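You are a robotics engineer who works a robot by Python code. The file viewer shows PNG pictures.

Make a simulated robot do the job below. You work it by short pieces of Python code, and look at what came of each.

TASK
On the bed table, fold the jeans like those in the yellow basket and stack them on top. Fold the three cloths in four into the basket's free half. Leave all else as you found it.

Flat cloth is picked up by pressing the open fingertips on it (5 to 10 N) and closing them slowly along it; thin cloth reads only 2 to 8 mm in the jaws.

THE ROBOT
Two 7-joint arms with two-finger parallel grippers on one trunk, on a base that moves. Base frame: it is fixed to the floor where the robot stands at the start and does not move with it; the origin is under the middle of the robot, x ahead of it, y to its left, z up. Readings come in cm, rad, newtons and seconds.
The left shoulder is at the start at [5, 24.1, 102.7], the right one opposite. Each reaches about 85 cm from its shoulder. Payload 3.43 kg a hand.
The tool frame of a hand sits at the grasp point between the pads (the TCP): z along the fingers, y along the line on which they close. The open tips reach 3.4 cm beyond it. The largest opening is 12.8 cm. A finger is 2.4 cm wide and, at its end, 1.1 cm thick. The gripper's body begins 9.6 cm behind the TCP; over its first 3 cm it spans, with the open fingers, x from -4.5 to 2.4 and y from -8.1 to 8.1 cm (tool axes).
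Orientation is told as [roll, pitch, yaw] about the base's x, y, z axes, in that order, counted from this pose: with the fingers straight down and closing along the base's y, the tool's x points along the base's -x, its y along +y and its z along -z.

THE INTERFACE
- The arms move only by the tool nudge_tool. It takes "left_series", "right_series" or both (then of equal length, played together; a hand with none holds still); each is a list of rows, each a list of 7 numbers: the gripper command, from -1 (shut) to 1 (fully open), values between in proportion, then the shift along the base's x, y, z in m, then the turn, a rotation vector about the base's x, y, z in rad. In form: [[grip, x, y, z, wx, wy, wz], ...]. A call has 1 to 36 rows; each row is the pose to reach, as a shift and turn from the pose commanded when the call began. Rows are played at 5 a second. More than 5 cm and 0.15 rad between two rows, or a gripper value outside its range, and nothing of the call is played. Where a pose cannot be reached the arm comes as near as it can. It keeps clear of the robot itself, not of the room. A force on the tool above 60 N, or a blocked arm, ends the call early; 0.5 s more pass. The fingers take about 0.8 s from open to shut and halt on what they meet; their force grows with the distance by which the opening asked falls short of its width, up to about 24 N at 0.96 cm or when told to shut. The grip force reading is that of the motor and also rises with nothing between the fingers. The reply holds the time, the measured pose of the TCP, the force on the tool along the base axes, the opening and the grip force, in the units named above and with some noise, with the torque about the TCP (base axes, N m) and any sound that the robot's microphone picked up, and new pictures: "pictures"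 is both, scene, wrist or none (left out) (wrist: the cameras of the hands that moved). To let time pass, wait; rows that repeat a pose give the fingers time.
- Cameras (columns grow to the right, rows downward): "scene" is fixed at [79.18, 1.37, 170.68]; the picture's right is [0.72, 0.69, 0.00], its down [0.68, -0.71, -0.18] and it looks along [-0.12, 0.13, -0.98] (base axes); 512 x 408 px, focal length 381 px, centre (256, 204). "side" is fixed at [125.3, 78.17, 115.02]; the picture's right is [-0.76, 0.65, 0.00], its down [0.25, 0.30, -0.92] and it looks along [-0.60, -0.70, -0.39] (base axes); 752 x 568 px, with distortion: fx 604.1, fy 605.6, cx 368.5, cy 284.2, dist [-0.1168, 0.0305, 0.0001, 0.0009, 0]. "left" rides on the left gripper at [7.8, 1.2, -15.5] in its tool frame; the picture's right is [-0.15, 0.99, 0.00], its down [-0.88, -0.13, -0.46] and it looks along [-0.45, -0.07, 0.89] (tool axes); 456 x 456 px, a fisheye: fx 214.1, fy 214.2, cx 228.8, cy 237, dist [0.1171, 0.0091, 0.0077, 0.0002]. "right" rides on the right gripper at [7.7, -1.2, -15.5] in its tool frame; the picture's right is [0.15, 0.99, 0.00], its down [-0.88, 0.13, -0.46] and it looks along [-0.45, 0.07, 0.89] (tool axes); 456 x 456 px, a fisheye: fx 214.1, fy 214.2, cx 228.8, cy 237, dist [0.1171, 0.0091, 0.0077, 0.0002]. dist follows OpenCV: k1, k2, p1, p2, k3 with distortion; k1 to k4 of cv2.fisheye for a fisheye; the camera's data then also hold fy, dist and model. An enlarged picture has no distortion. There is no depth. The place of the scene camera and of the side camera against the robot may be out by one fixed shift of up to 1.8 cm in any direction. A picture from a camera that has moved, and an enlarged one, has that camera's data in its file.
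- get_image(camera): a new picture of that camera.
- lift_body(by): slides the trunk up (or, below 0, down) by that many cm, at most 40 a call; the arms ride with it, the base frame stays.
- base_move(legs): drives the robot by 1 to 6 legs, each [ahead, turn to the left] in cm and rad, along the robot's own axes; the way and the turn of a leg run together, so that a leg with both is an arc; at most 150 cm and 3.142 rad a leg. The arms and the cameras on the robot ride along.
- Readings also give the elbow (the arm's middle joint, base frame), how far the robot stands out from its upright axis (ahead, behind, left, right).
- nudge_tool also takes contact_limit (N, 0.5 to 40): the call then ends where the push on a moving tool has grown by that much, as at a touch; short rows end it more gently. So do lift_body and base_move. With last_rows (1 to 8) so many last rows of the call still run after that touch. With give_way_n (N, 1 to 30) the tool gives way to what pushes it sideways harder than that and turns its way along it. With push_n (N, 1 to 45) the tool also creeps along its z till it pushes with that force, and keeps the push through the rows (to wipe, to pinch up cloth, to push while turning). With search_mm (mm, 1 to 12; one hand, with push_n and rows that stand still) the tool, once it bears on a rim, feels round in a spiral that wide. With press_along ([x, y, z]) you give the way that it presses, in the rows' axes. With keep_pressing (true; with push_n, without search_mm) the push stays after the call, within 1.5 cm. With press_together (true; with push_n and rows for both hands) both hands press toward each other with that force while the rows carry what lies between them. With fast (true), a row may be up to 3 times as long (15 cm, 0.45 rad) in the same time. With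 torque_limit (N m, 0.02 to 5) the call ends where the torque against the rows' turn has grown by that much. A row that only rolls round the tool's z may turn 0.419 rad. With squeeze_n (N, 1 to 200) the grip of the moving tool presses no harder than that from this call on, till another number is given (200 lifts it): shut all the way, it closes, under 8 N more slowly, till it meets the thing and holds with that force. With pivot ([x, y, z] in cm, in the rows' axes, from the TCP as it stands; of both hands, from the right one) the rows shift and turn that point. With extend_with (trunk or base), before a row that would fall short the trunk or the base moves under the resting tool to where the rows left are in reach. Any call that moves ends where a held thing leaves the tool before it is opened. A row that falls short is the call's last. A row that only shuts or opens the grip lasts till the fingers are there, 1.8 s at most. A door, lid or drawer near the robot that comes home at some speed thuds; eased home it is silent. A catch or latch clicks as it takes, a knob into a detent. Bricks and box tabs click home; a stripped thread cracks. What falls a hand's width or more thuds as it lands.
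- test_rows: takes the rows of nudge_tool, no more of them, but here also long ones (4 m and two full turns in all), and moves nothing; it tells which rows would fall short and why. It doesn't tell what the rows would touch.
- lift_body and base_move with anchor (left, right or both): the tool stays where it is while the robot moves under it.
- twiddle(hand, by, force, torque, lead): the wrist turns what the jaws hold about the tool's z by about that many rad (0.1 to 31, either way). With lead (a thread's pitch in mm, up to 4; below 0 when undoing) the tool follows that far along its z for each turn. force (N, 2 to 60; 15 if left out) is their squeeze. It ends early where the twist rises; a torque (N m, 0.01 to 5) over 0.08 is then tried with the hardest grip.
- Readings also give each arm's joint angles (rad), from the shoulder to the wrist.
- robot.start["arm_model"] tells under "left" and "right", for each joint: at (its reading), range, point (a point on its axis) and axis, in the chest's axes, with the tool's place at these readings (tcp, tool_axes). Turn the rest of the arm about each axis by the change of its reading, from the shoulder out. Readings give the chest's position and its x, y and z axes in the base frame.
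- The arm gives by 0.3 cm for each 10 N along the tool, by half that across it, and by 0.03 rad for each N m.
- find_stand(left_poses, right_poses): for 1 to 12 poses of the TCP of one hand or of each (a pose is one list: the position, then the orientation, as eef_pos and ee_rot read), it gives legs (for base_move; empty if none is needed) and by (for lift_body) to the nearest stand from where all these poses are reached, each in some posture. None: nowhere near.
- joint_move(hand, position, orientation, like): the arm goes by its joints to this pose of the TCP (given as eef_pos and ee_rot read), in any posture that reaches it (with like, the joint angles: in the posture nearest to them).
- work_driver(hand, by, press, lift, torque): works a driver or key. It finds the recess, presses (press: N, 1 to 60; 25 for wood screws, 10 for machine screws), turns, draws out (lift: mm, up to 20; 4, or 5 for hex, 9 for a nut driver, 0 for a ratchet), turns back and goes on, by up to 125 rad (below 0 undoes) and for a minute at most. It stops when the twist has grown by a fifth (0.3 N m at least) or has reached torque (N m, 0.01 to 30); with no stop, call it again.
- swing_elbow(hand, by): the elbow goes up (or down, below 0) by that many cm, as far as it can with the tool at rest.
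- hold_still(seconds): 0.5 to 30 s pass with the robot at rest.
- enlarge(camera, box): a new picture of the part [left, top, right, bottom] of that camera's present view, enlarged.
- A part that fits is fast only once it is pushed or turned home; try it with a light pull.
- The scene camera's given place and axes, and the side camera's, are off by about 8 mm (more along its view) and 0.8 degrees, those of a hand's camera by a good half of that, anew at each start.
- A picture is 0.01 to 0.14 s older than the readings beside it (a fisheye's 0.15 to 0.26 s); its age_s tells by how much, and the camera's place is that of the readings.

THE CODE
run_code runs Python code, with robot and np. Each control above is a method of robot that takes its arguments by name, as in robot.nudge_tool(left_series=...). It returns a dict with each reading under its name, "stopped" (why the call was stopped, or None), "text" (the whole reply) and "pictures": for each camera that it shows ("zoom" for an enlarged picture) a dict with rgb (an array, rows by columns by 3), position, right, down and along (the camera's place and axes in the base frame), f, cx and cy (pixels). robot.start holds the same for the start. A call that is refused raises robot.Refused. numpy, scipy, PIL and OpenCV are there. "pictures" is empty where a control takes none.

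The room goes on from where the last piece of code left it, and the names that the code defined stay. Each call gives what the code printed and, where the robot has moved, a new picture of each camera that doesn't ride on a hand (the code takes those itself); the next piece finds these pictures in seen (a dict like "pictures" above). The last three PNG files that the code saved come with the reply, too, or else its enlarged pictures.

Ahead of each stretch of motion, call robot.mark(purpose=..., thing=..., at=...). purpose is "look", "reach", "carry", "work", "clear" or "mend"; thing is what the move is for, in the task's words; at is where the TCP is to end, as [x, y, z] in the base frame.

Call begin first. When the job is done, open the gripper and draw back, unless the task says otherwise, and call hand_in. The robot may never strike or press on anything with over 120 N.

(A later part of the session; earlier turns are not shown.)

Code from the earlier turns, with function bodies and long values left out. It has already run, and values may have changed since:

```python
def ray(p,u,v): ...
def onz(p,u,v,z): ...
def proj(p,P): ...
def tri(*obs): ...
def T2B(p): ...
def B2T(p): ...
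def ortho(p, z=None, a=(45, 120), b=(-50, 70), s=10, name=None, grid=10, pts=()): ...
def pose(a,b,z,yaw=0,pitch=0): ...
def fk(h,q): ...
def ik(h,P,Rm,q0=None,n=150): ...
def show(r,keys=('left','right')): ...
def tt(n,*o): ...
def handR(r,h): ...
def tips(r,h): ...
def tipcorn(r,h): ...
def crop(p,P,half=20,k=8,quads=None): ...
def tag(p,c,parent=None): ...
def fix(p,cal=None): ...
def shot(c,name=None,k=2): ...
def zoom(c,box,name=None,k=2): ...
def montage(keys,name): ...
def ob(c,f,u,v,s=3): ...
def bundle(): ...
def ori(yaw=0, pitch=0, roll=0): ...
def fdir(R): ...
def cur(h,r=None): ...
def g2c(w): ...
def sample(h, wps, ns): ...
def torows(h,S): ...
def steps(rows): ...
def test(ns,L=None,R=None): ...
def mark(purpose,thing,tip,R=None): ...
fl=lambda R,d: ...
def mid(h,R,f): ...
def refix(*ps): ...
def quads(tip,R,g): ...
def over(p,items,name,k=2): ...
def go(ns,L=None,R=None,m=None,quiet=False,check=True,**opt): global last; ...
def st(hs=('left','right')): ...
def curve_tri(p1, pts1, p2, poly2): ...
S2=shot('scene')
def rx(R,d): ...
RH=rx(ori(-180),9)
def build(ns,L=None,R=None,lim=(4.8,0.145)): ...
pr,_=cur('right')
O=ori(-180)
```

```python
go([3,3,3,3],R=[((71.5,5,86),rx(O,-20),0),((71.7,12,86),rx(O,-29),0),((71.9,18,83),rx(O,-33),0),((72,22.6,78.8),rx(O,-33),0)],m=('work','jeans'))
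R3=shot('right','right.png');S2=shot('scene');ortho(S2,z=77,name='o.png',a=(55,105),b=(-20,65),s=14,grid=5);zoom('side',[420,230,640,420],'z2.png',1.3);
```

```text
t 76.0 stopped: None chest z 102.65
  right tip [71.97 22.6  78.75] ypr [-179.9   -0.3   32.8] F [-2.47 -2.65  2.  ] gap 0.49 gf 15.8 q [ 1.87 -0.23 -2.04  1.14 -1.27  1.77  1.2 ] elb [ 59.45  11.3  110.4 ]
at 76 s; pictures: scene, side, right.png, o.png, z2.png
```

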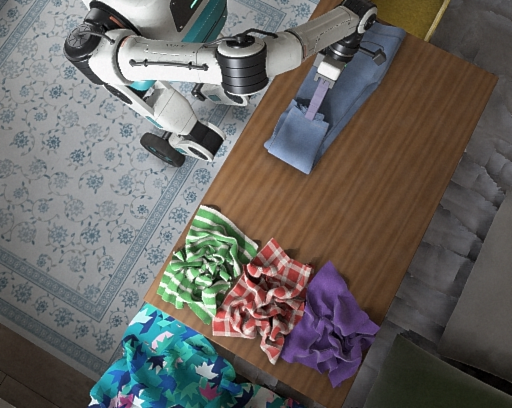

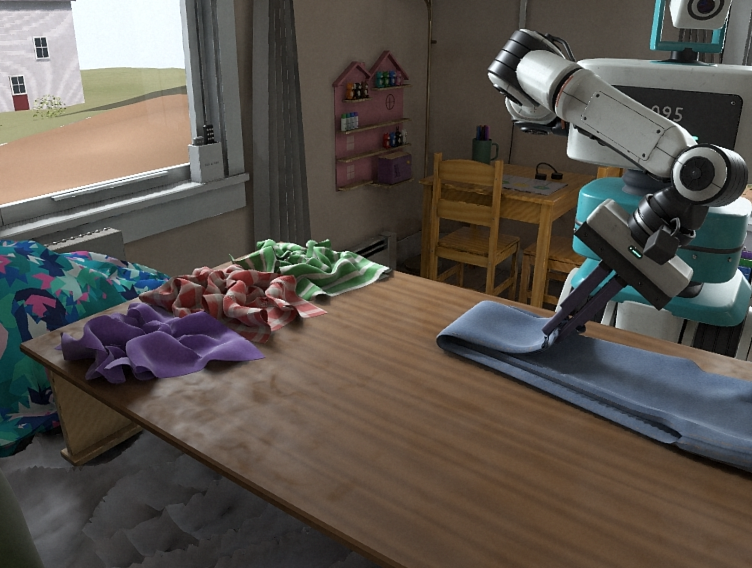

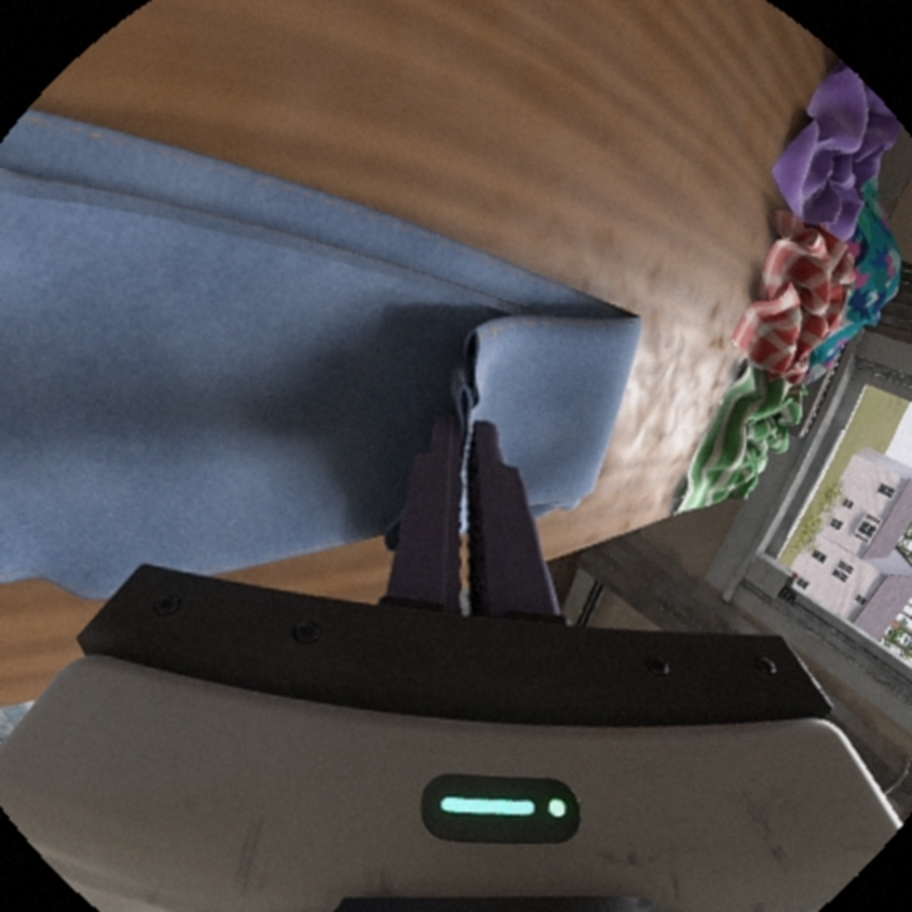

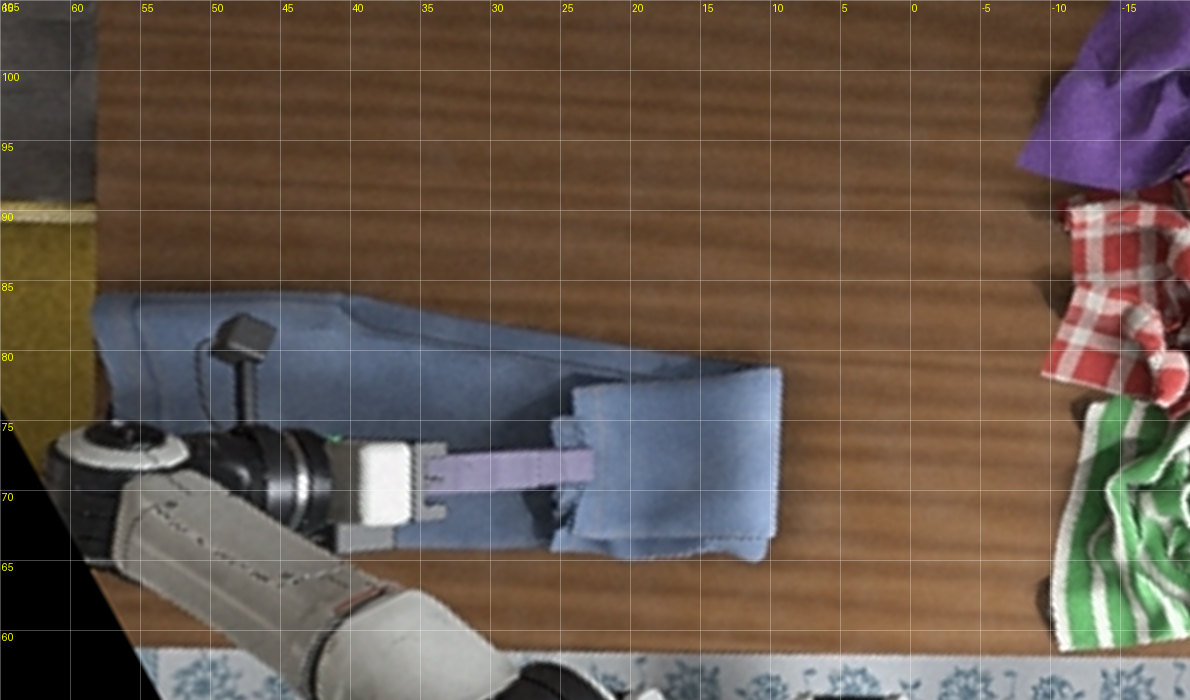

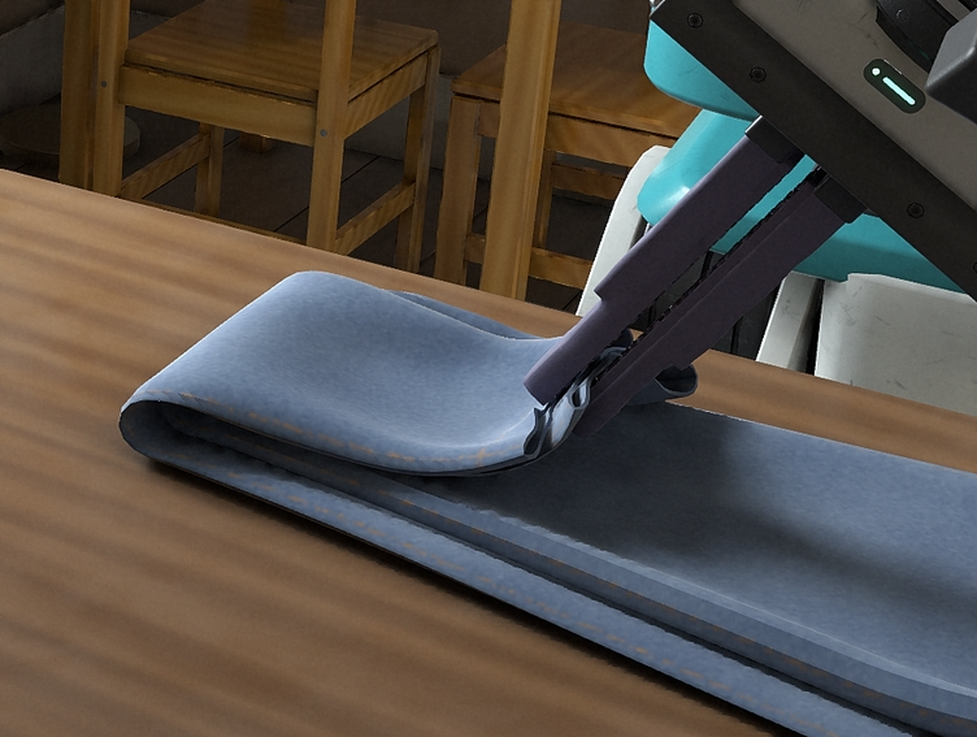

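```python
RW=rx(ori(0),-8)
go([3,2],R=[((72,23.0,78.9),None,2.2),((72,25,82.5),rx(O,-25),2.4)],m=('clear','jeans'),quiet=True)
go([7,5],R=[((72,12,86),ori(-130),6),((72,2,86),ori(-92),8)],L=[((78,60,85),None,5.2),((78.3,55.7,80),RW,5.2)],m=('reach','jeans','left'))
S2=shot('scene');ortho(S2,z=77,name='o.png',a=(55,105),b=(-20,65),s=14,grid=5)
ZL=zoom('left',[140,120,320,300]);over(ZL,[((78.3,55.7,76),RW,5.2)],'z1.png');zoom('side',[420,230,640,420],'z2.png',1.3);
```

```text
t 80.5 stopped: None chest z 102.8
  left tip [78.35 55.78 80.03] ypr [ 0.  -0.1 -7.9] F [0.65 0.86 0.5 ] gap 5.16 gf 0.0 q [ 1.67  0.92 -1.59  1.48  1.74 -1.56  0.59] elb [ 52.34  74.39 104.8 ]
  right tip [72.02  1.99 85.95] ypr [-92.1  -0.3   0.1] F [-1.28  1.79  0.5 ] gap 7.97 gf 0.0 q [ 1.92  0.85 -1.72  1.73 -1.32  1.65 -0.69] elb [ 50.76 -19.19 110.1 ]
at 80 s; pictures: scene, side, o.png, z1.png, z2.png
```

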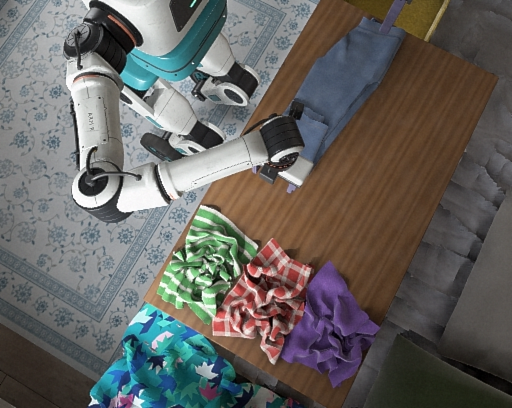

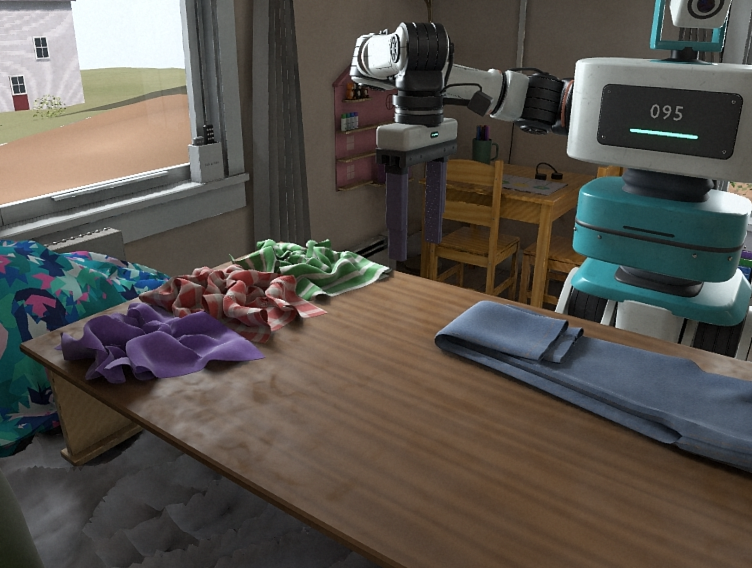

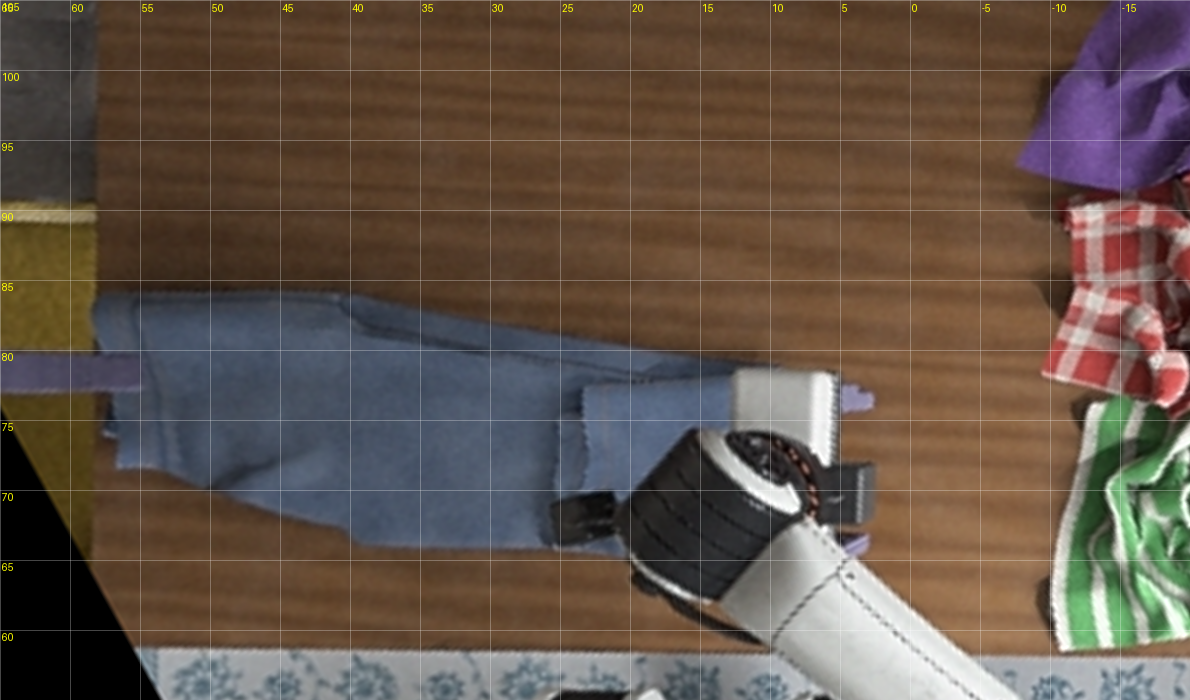

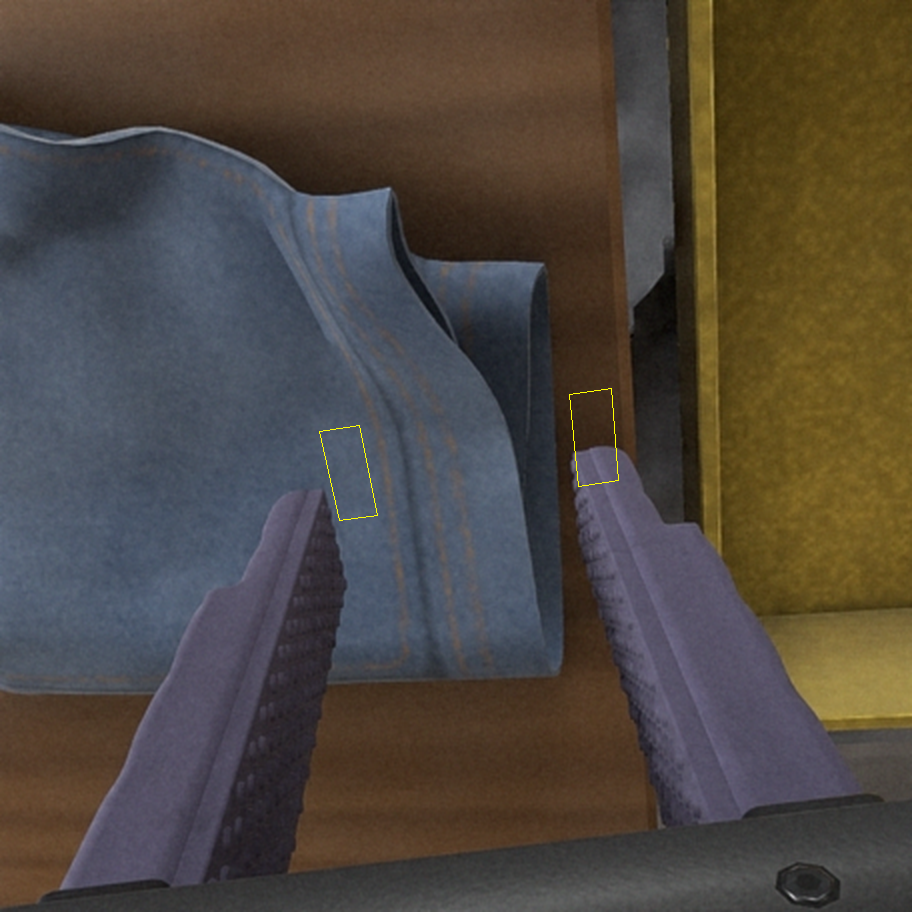

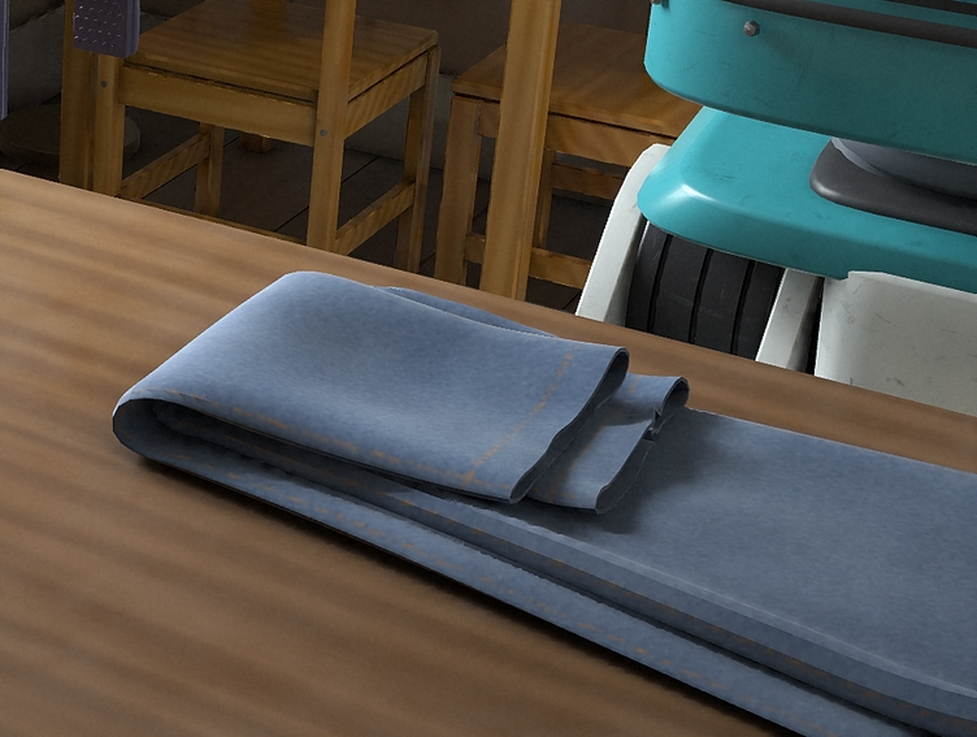

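```python
RP=ori(-90)
go([4,3],L=[((78.5,55.6,78),RW,5.3),((78.6,55.6,76.7),RW,5.3)],R=[((72,10.5,81.5),RP,7.5),((72,11.2,77.6),RP,7.5)],m=('reach','jeans','left'),quiet=True)
pl,_=cur('left')
go([4,8,1],L=[(None,None,None),(pl+[0,-1.9,0],None,0),(None,None,0)],R=[(None,None,None)]*3,push_n=8,press_along=[0,0,-1],m=('work','jeans','left'))
ZL=zoom('left',[140,120,320,300],'z1.png');zoom('side',[420,230,640,420],'z2.png',1.3);
```

```text
t 85.4 stopped: None chest z 102.61
  left tip [78.67 53.77 76.26] ypr [ 0.1  0.4 -7.9] F [ 0.8   4.13 10.1 ] gap 1.01 gf 22.4 q [ 1.59  0.88 -1.59  1.5   1.69 -1.48  0.63] elb [ 53.3   73.72 103.  ]
  right tip [71.99 11.23 76.75] ypr [-89.9   0.5   0.1] F [-0.27  1.31  7.7 ] gap 7.37 gf 0.0 q [ 1.77  0.62 -1.8   1.74 -1.43  1.45 -0.5 ] elb [ 56.07 -13.68 107.4 ]
at 85 s; pictures: scene, side, z1.png, z2.png
```

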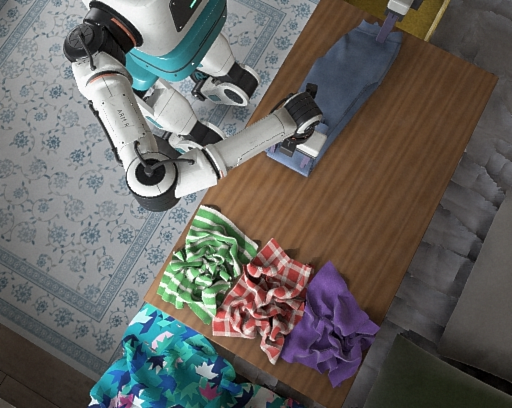

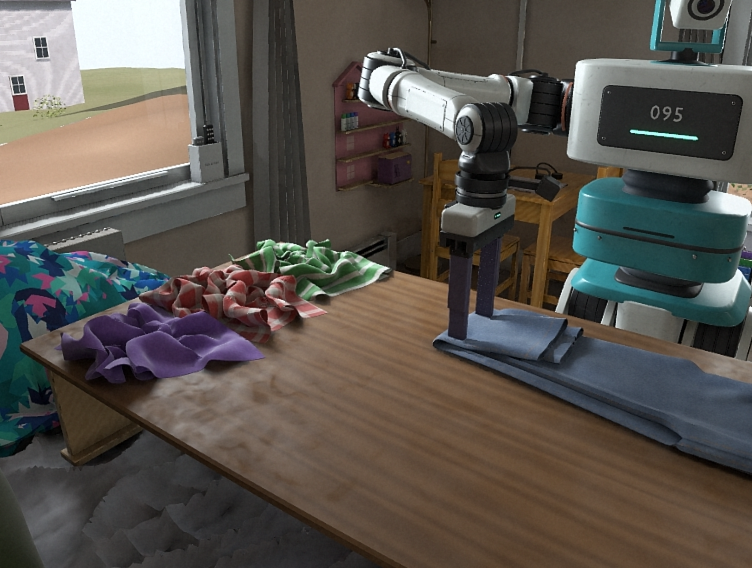

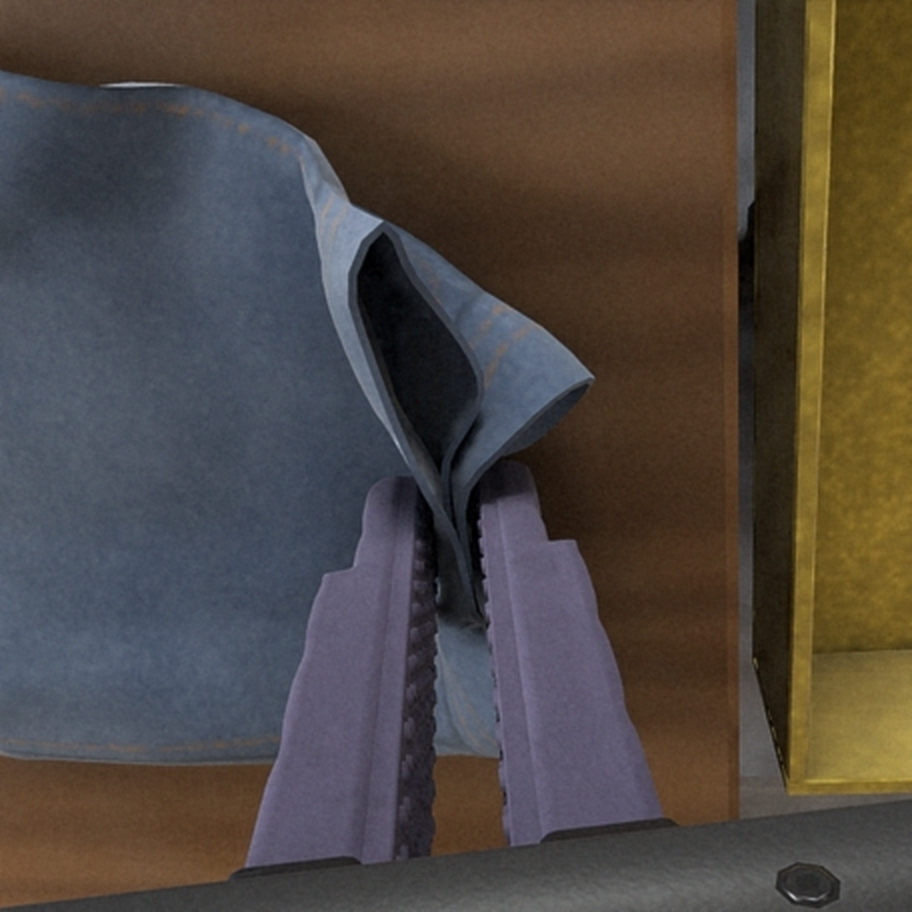

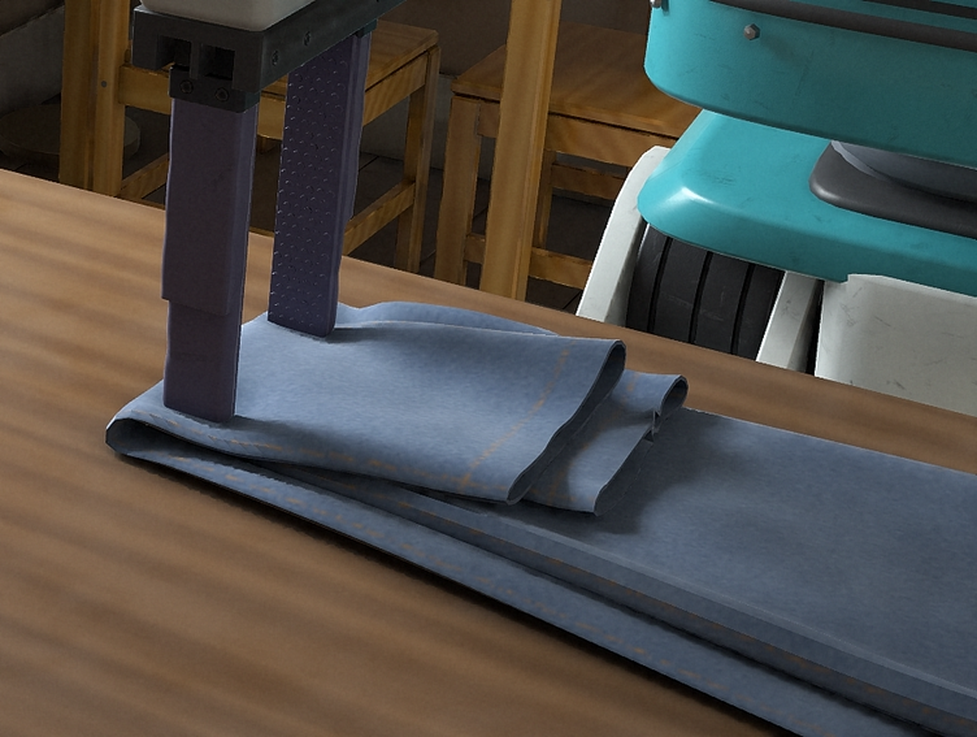

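```python
O=ori(0)
go([3,6,3,3,3,3],L=[((78.7,54.2,78.3),None,0),((80.2,68,80),None,0),((81.2,77,82),rx(O,-14),0),((81.2,75,87.5),rx(O,-12),0),((81.2,68,92.5),rx(O,-3),0),((81.2,58,93.5),rx(O,10),0)],
   R=[((72,10,82),None,8),((73,10,84),rx(RP,10),8),(None,None,8),(None,None,8),(None,None,8),(None,None,8)],m=('work','jeans','left'))
S2=shot('scene');ortho(S2,z=77,name='o.png',a=(55,105),b=(-20,65),s=14,grid=5);L3=shot('left','left.png');R3=shot('right','right.png')
```

```text
t 90.0 stopped: None chest z 102.66
  left tip [81.06 57.91 93.04] ypr [ 0.2 -0.1  9.7] F [ 2.06 -0.03 -0.8 ] gap 0.78 gf 16.7 q [ 1.99  0.64 -1.72  1.21  1.7  -1.87  0.56] elb [ 55.79  67.98 112.9 ]
  right tip [73.   10.   83.75] ypr [-89.9  -9.8  -0.3] F [-0.75 -0.11 -0.4 ] gap 7.86 gf 0.0 q [ 1.82  0.76 -1.67  1.7  -1.27  1.49 -0.66] elb [ 53.3  -17.08 108.4 ]
at 91 s; pictures: scene, side, o.png, left.png, right.png
```

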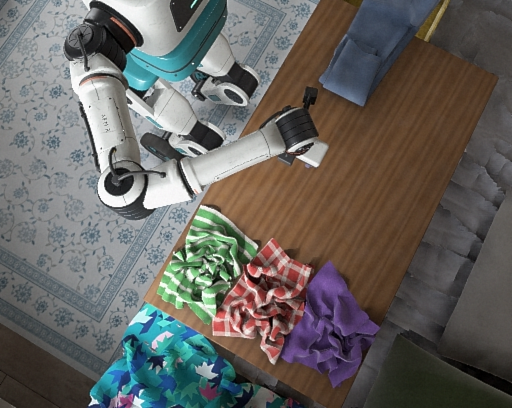

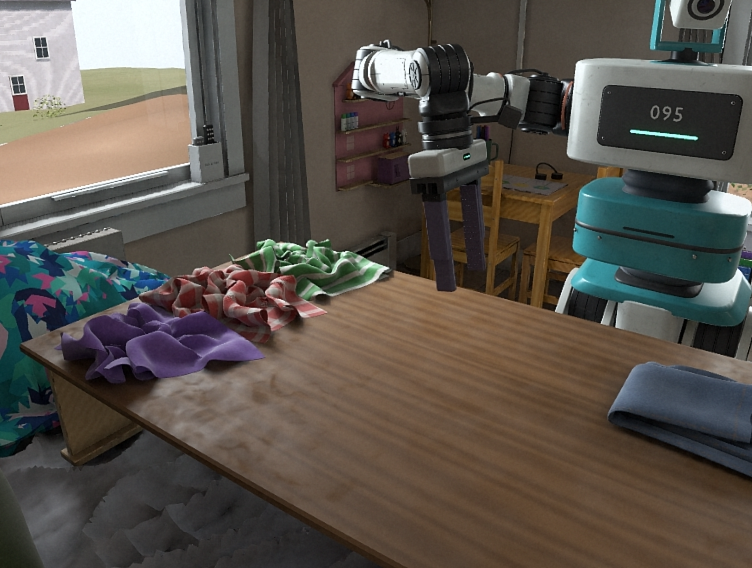

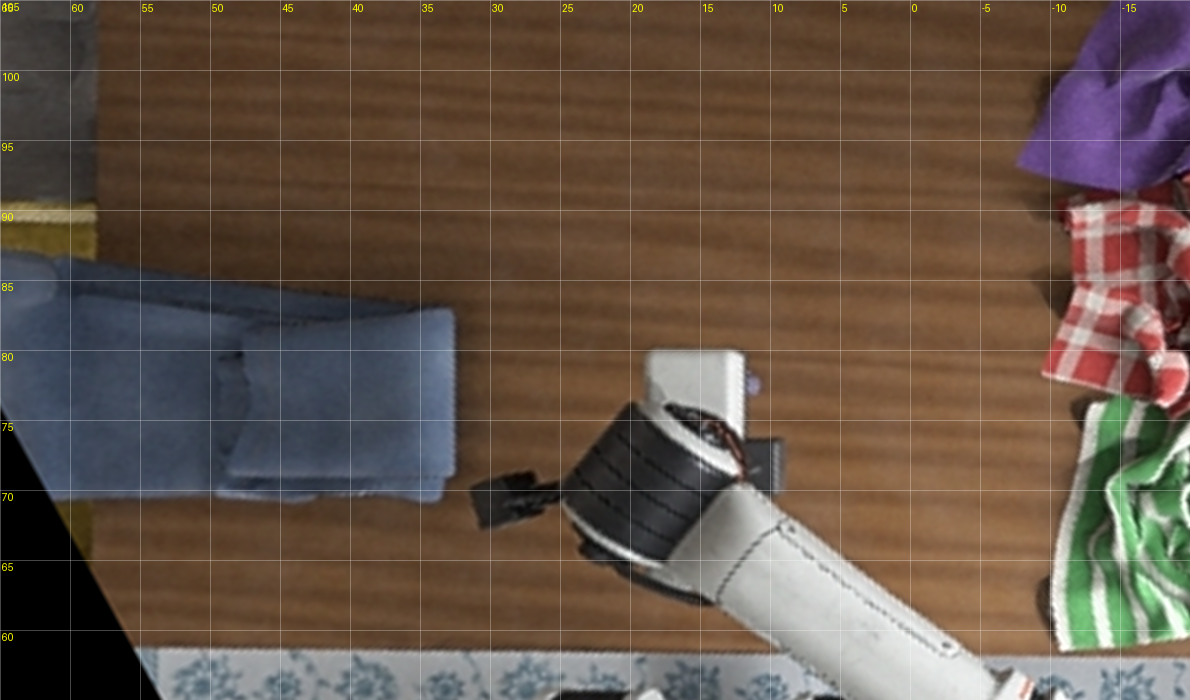

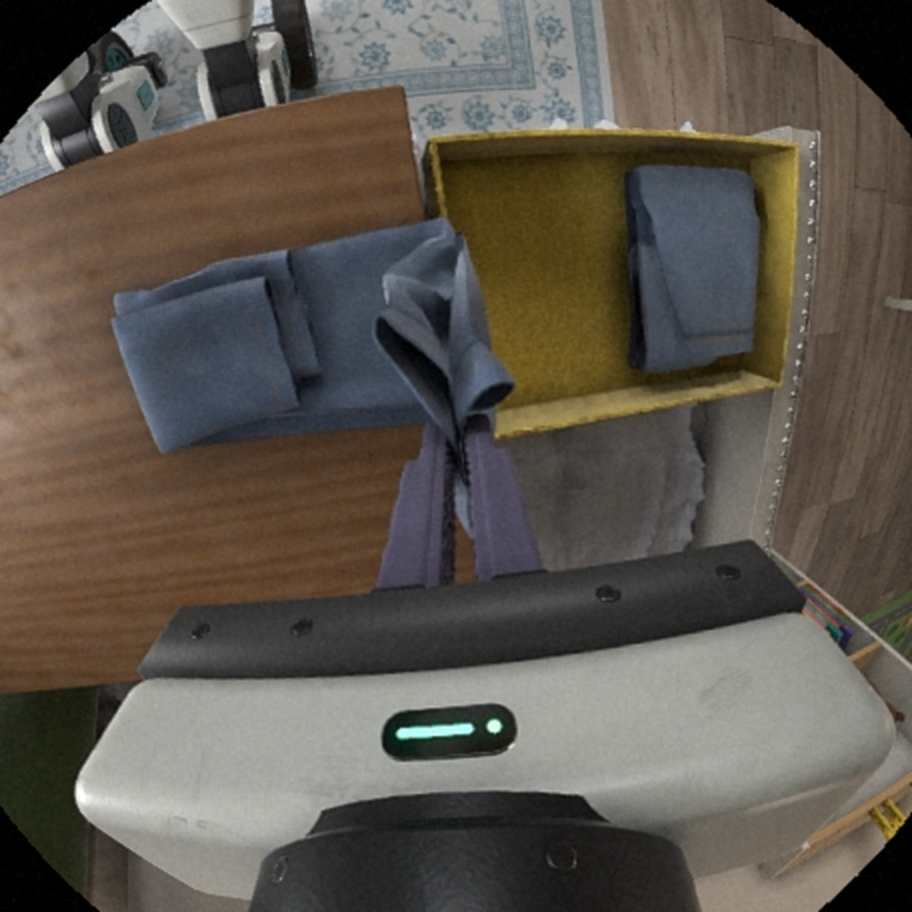

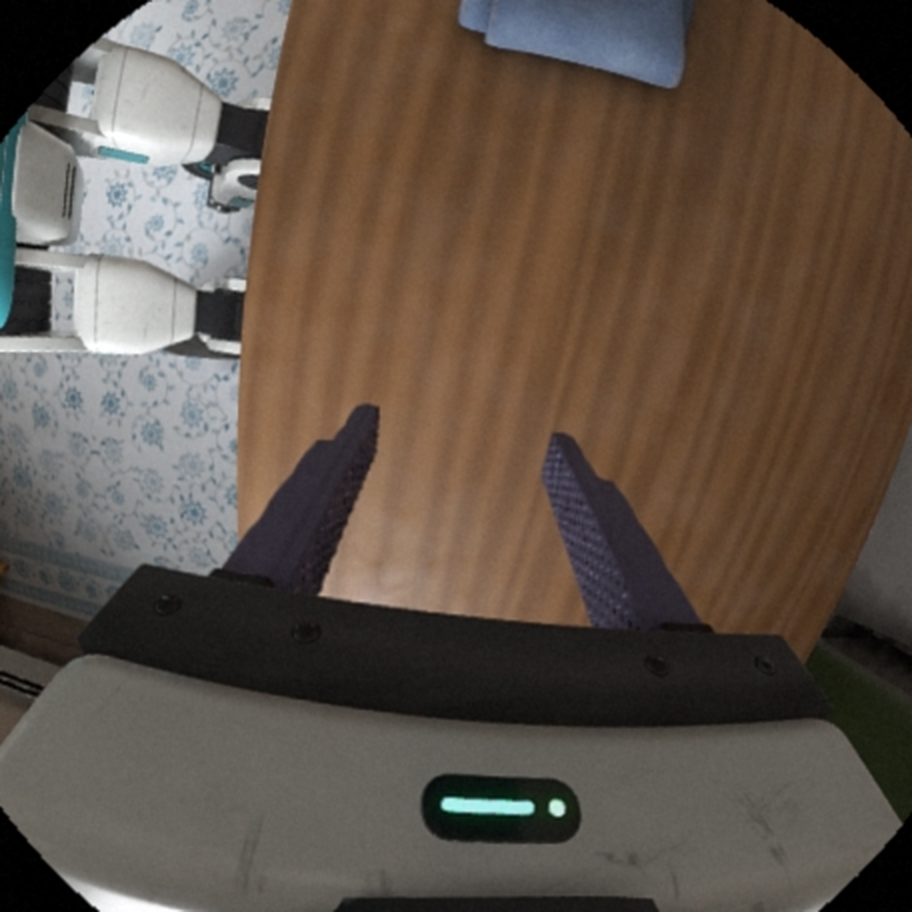

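```python
go([3,3,3],L=[((81.6,48.5,90),rx(O,18),0),((82,41,85),rx(O,23),0),((82,36.3,80.8),rx(O,24),0)],R=[((74,6,84),rx(RP,15),8),(None,None,8),(None,None,8)],m=('work','jeans','left'))
S2=shot('scene');ortho(S2,z=78,name='o.png',a=(55,105),b=(10,65),s=18,grid=5);L3=shot('left','left.png');zoom('side',[572,320,752,500],'z2.png',1.3);
```

```text
t 93.1 stopped: None chest z 102.66
  left tip [82.05 36.27 80.72] ypr [ 0.  -0.4 24.2] F [ 0.6   1.08 -0.2 ] gap 0.78 gf 16.9 q [ 1.76 -0.06 -1.88  0.85  1.67 -1.79  0.87] elb [ 61.8   47.11 107.9 ]
  right tip [74.01  5.96 84.  ] ypr [-89.8 -15.3   0. ] F [-0.52 -0.38  0.2 ] gap 7.86 gf 0.1 q [ 1.78  0.89 -1.64  1.65 -1.23  1.48 -0.83] elb [ 50.68 -19.89 107.  ]
at 93 s; pictures: scene, side, o.png, left.png, z2.png
```

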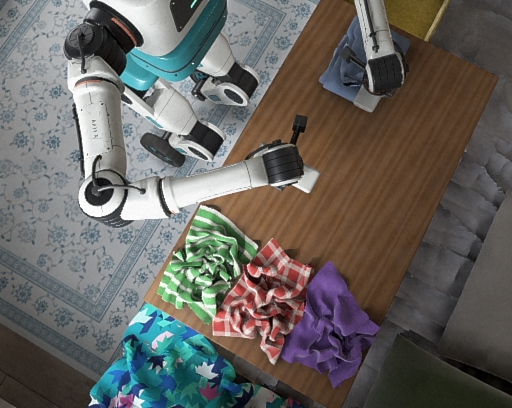

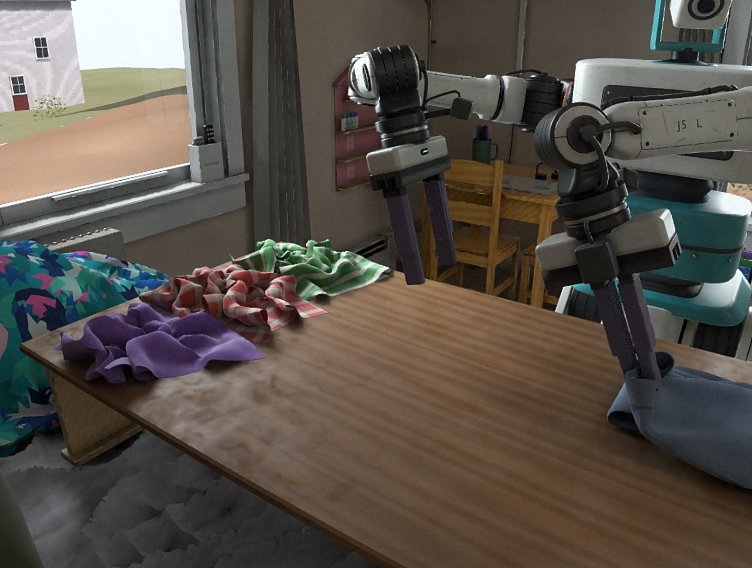

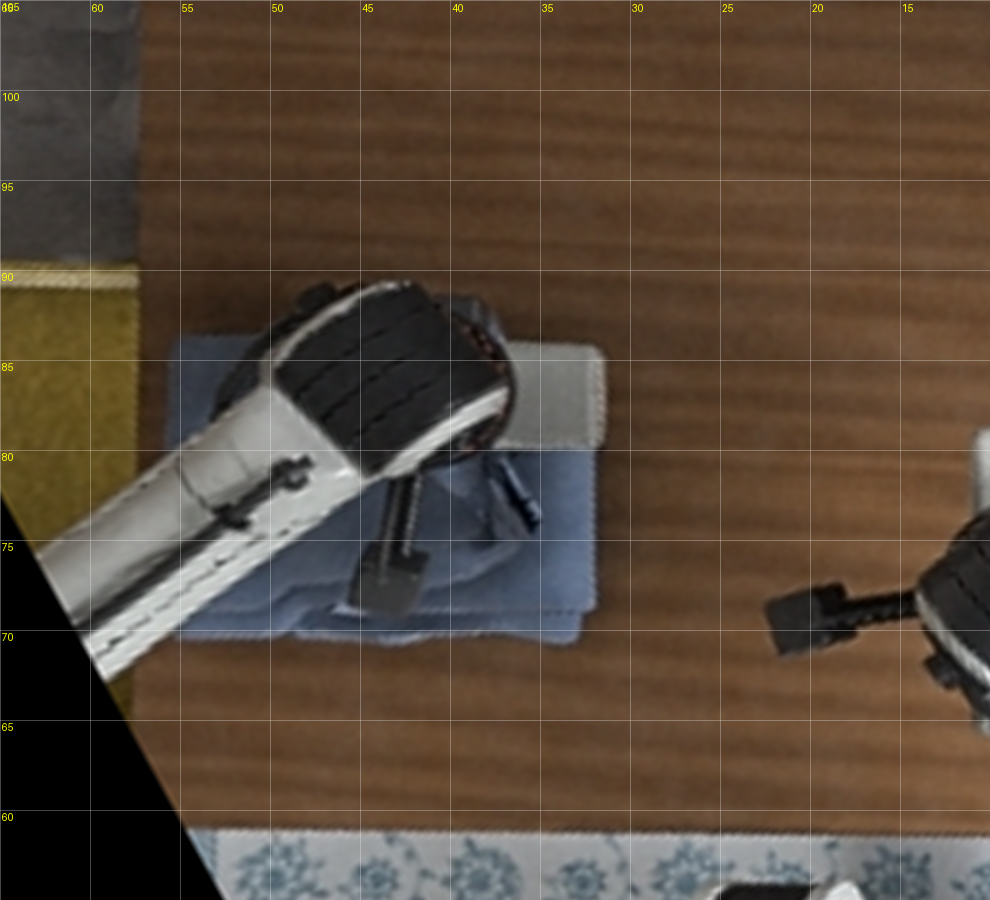

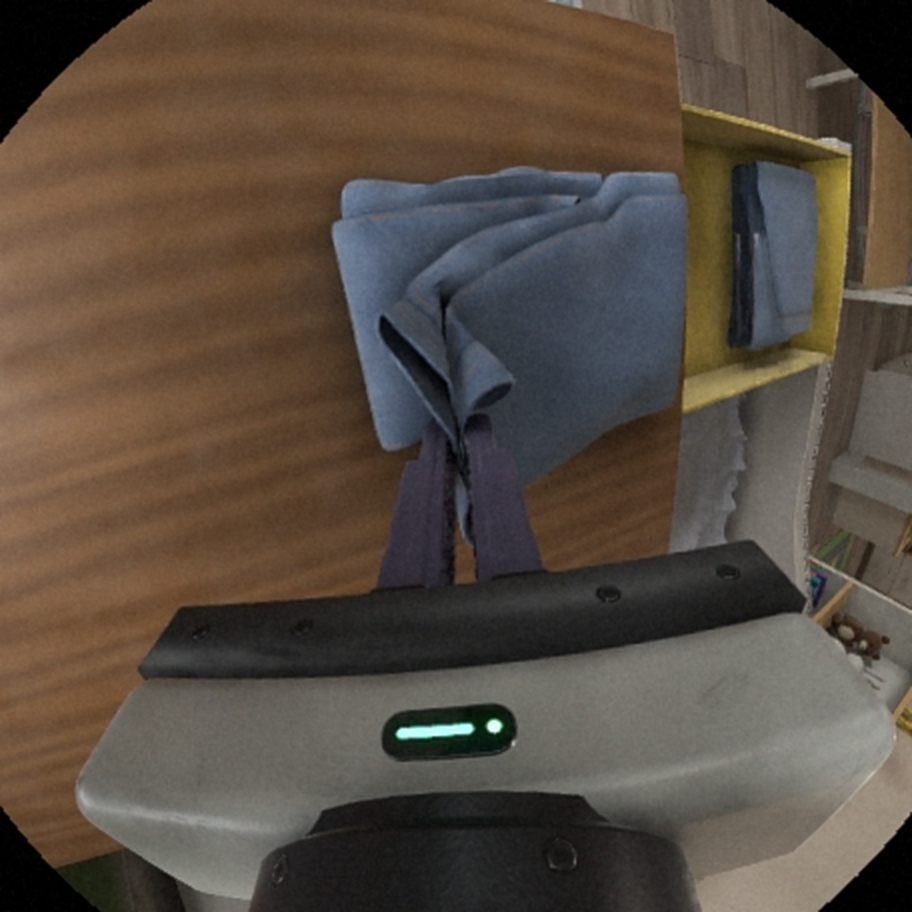

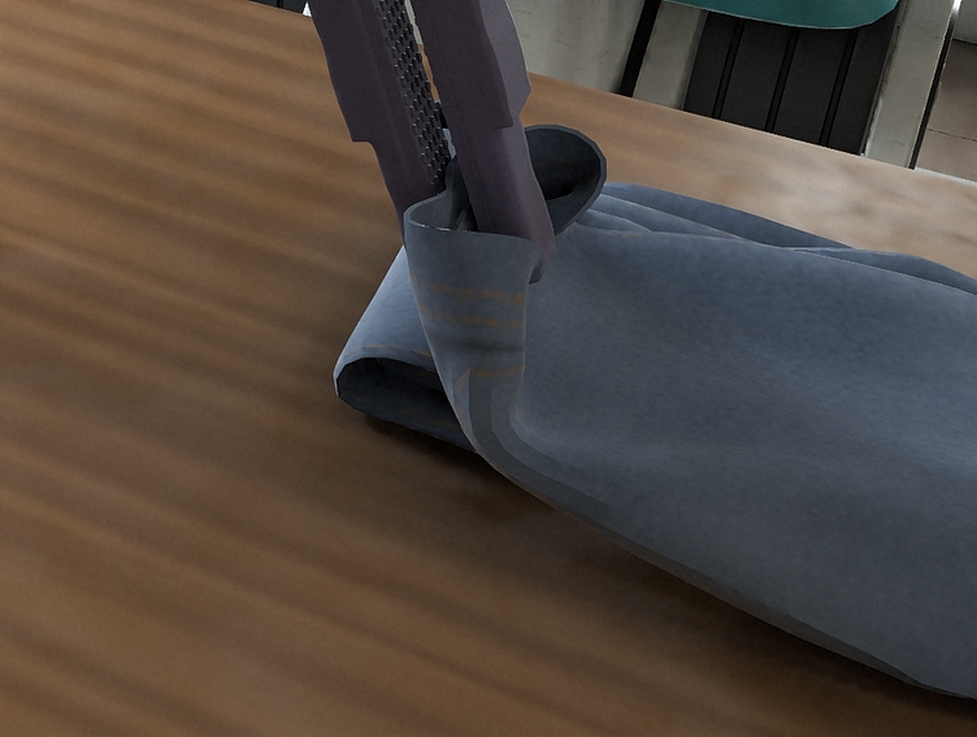

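```python
go([3,3,5],L=[((82,35.8,80.6),None,3),((82,33.8,85),rx(O,16),3),((80,48,89),rx(O,-12),5)],m=('clear','jeans'))
S2=shot('scene');ortho(S2,z=78,name='o.png',a=(55,105),b=(10,65),s=18,grid=5);L3=shot('left','left.png');zoom('side',[572,320,752,500],'z2.png',1.3);
```

```text
t 96.0 stopped: None chest z 102.6
  left tip [79.97 47.93 89.06] ypr [  0.    0.4 -12.3] F [ 1.15 -0.72  0.  ] gap 4.96 gf 0.2 q [ 1.85  0.73 -1.6   1.36  1.91 -1.63  0.68] elb [ 55.35  70.17 109.3 ]
at 96 s; pictures: scene, side, o.png, left.png, z2.png
```

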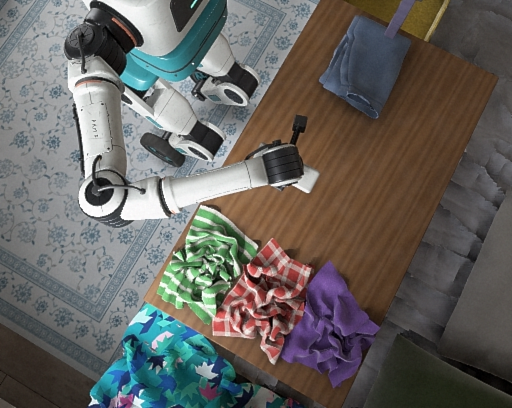

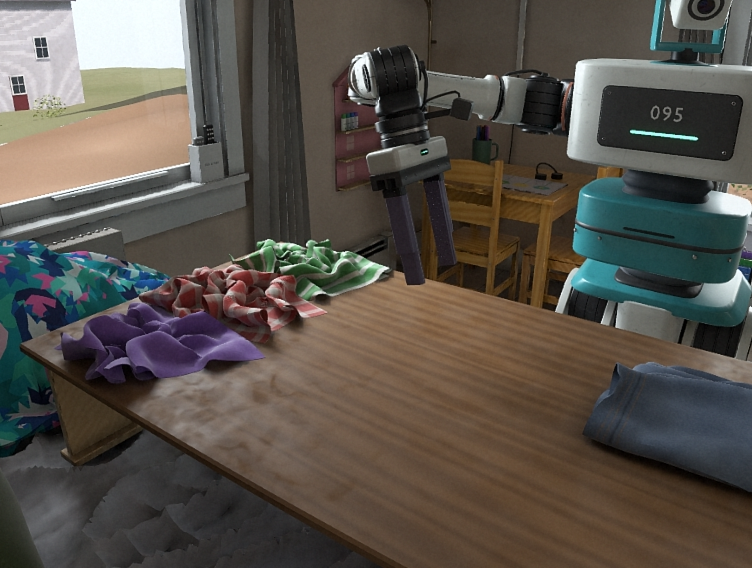

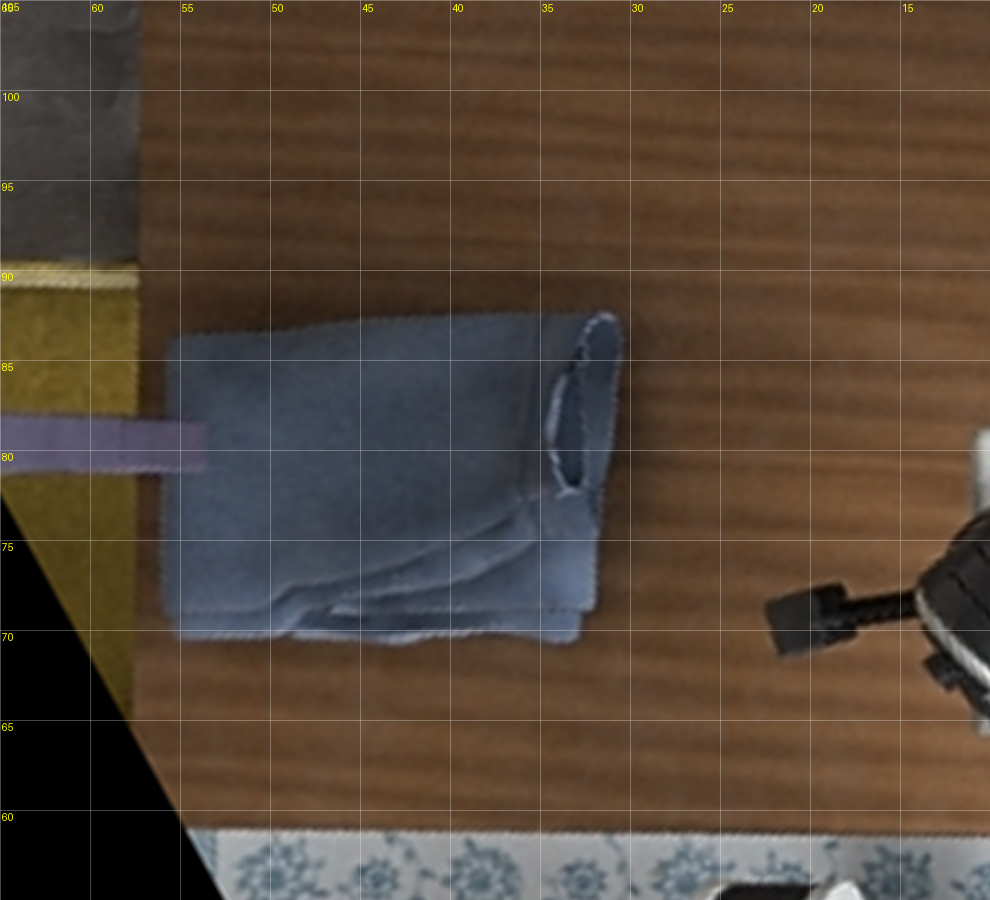

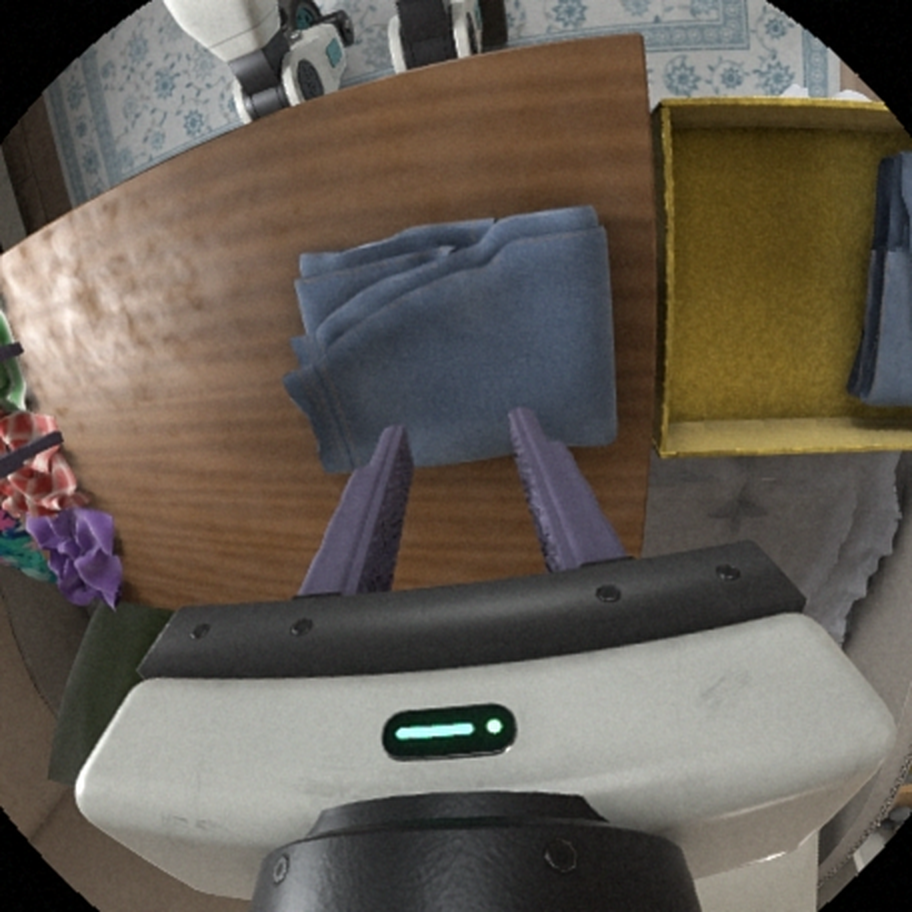

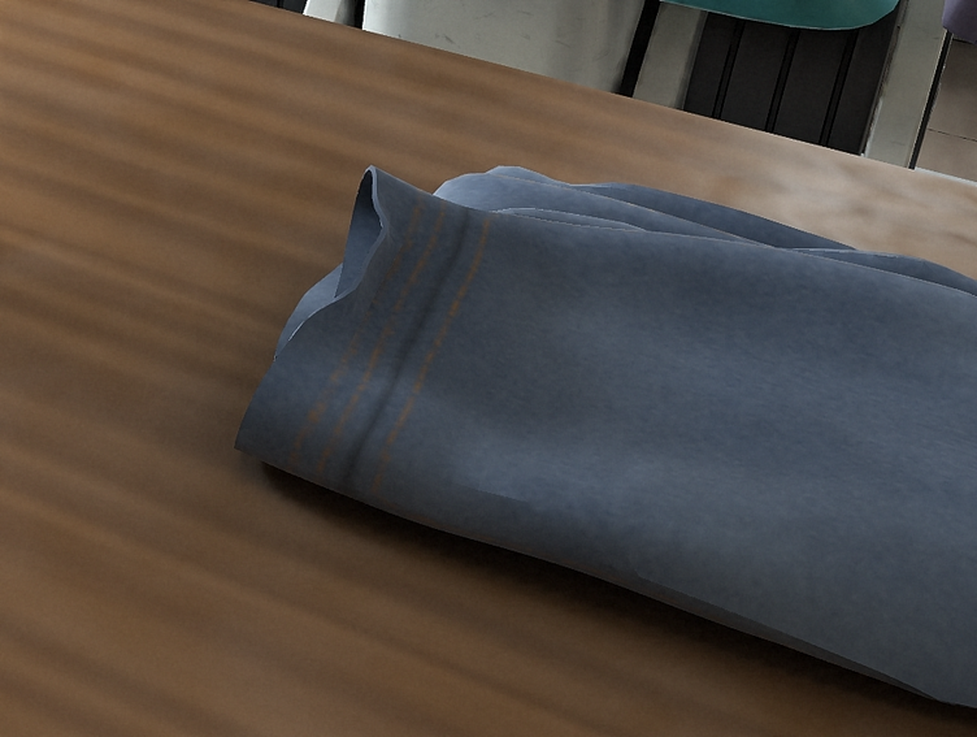

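```python
RK=rx(O,-72);RPU=rx(ori(-90),25)
go([6,4,3],L=[((79,66,87),rx(O,-48),9),((78,73,81),RK,9),((78,74,79),RK,9)],R=[((76,18,80.5),RPU,8),((76.5,26,76.9),RPU,8),((76.5,29,76.5),RPU,8)],m=('reach','jeans','right'))
go([7],R=[((76.5,42,76.5),RPU,8)],m=('carry','jeans'))
L3=shot('left','left.png');S2=shot('scene');ortho(S2,z=78,name='o.png',a=(55,105),b=(10,70),s=18,grid=5);R3=shot('right','right.png')
```

```text
Traceback (most recent call last):
  File "code49", line 2, in <module>
    go([6,4,3],L=[((79,66,87),rx(O,-48),9),((78,73,81),RK,9),((78,74,79),RK,9)],R=[((76,18,80.5),RPU,8),((76.5,26,76.9),RPU,8),((76.5,29,76.5),RPU,8)],m=('reach','jeans','right'))
    ~~^^^^^^^^^^^^^^^^^^^^^^^^^^^^^^^^^^^^^^^^^^^^^^^^^^^^^^^^^^^^^^^^^^^^^^^^^^^^^^^^^^^^^^^^^^^^^^^^^^^^^^^^^^^^^^^^^^^^^^^^^^^^^^^^^^^^^^^^^^^^^^^^^^^^^^^^^^^^^^^^^^^^^^^^^^^^^
  File "code27", line 6, in go
    if 'every row is in reach' not in t: raise RuntimeError(t)
                                         ^^^^^^^^^^^^^^^^^^^^^
RuntimeError: left hand would fall short: row 8, 9, 10, 11, 12, 13 (row 8: joint 6 at its end (1 is at the shoulder); short by 3.0 cm and 0.105 rad; no clear posture reaches the last pose from here; it does with the base 30.0 cm ahead and 0.0 to the left; with extend_with the robot looks for a place from which the rows are in reach)
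at 96 s; pictures: scene, side
```

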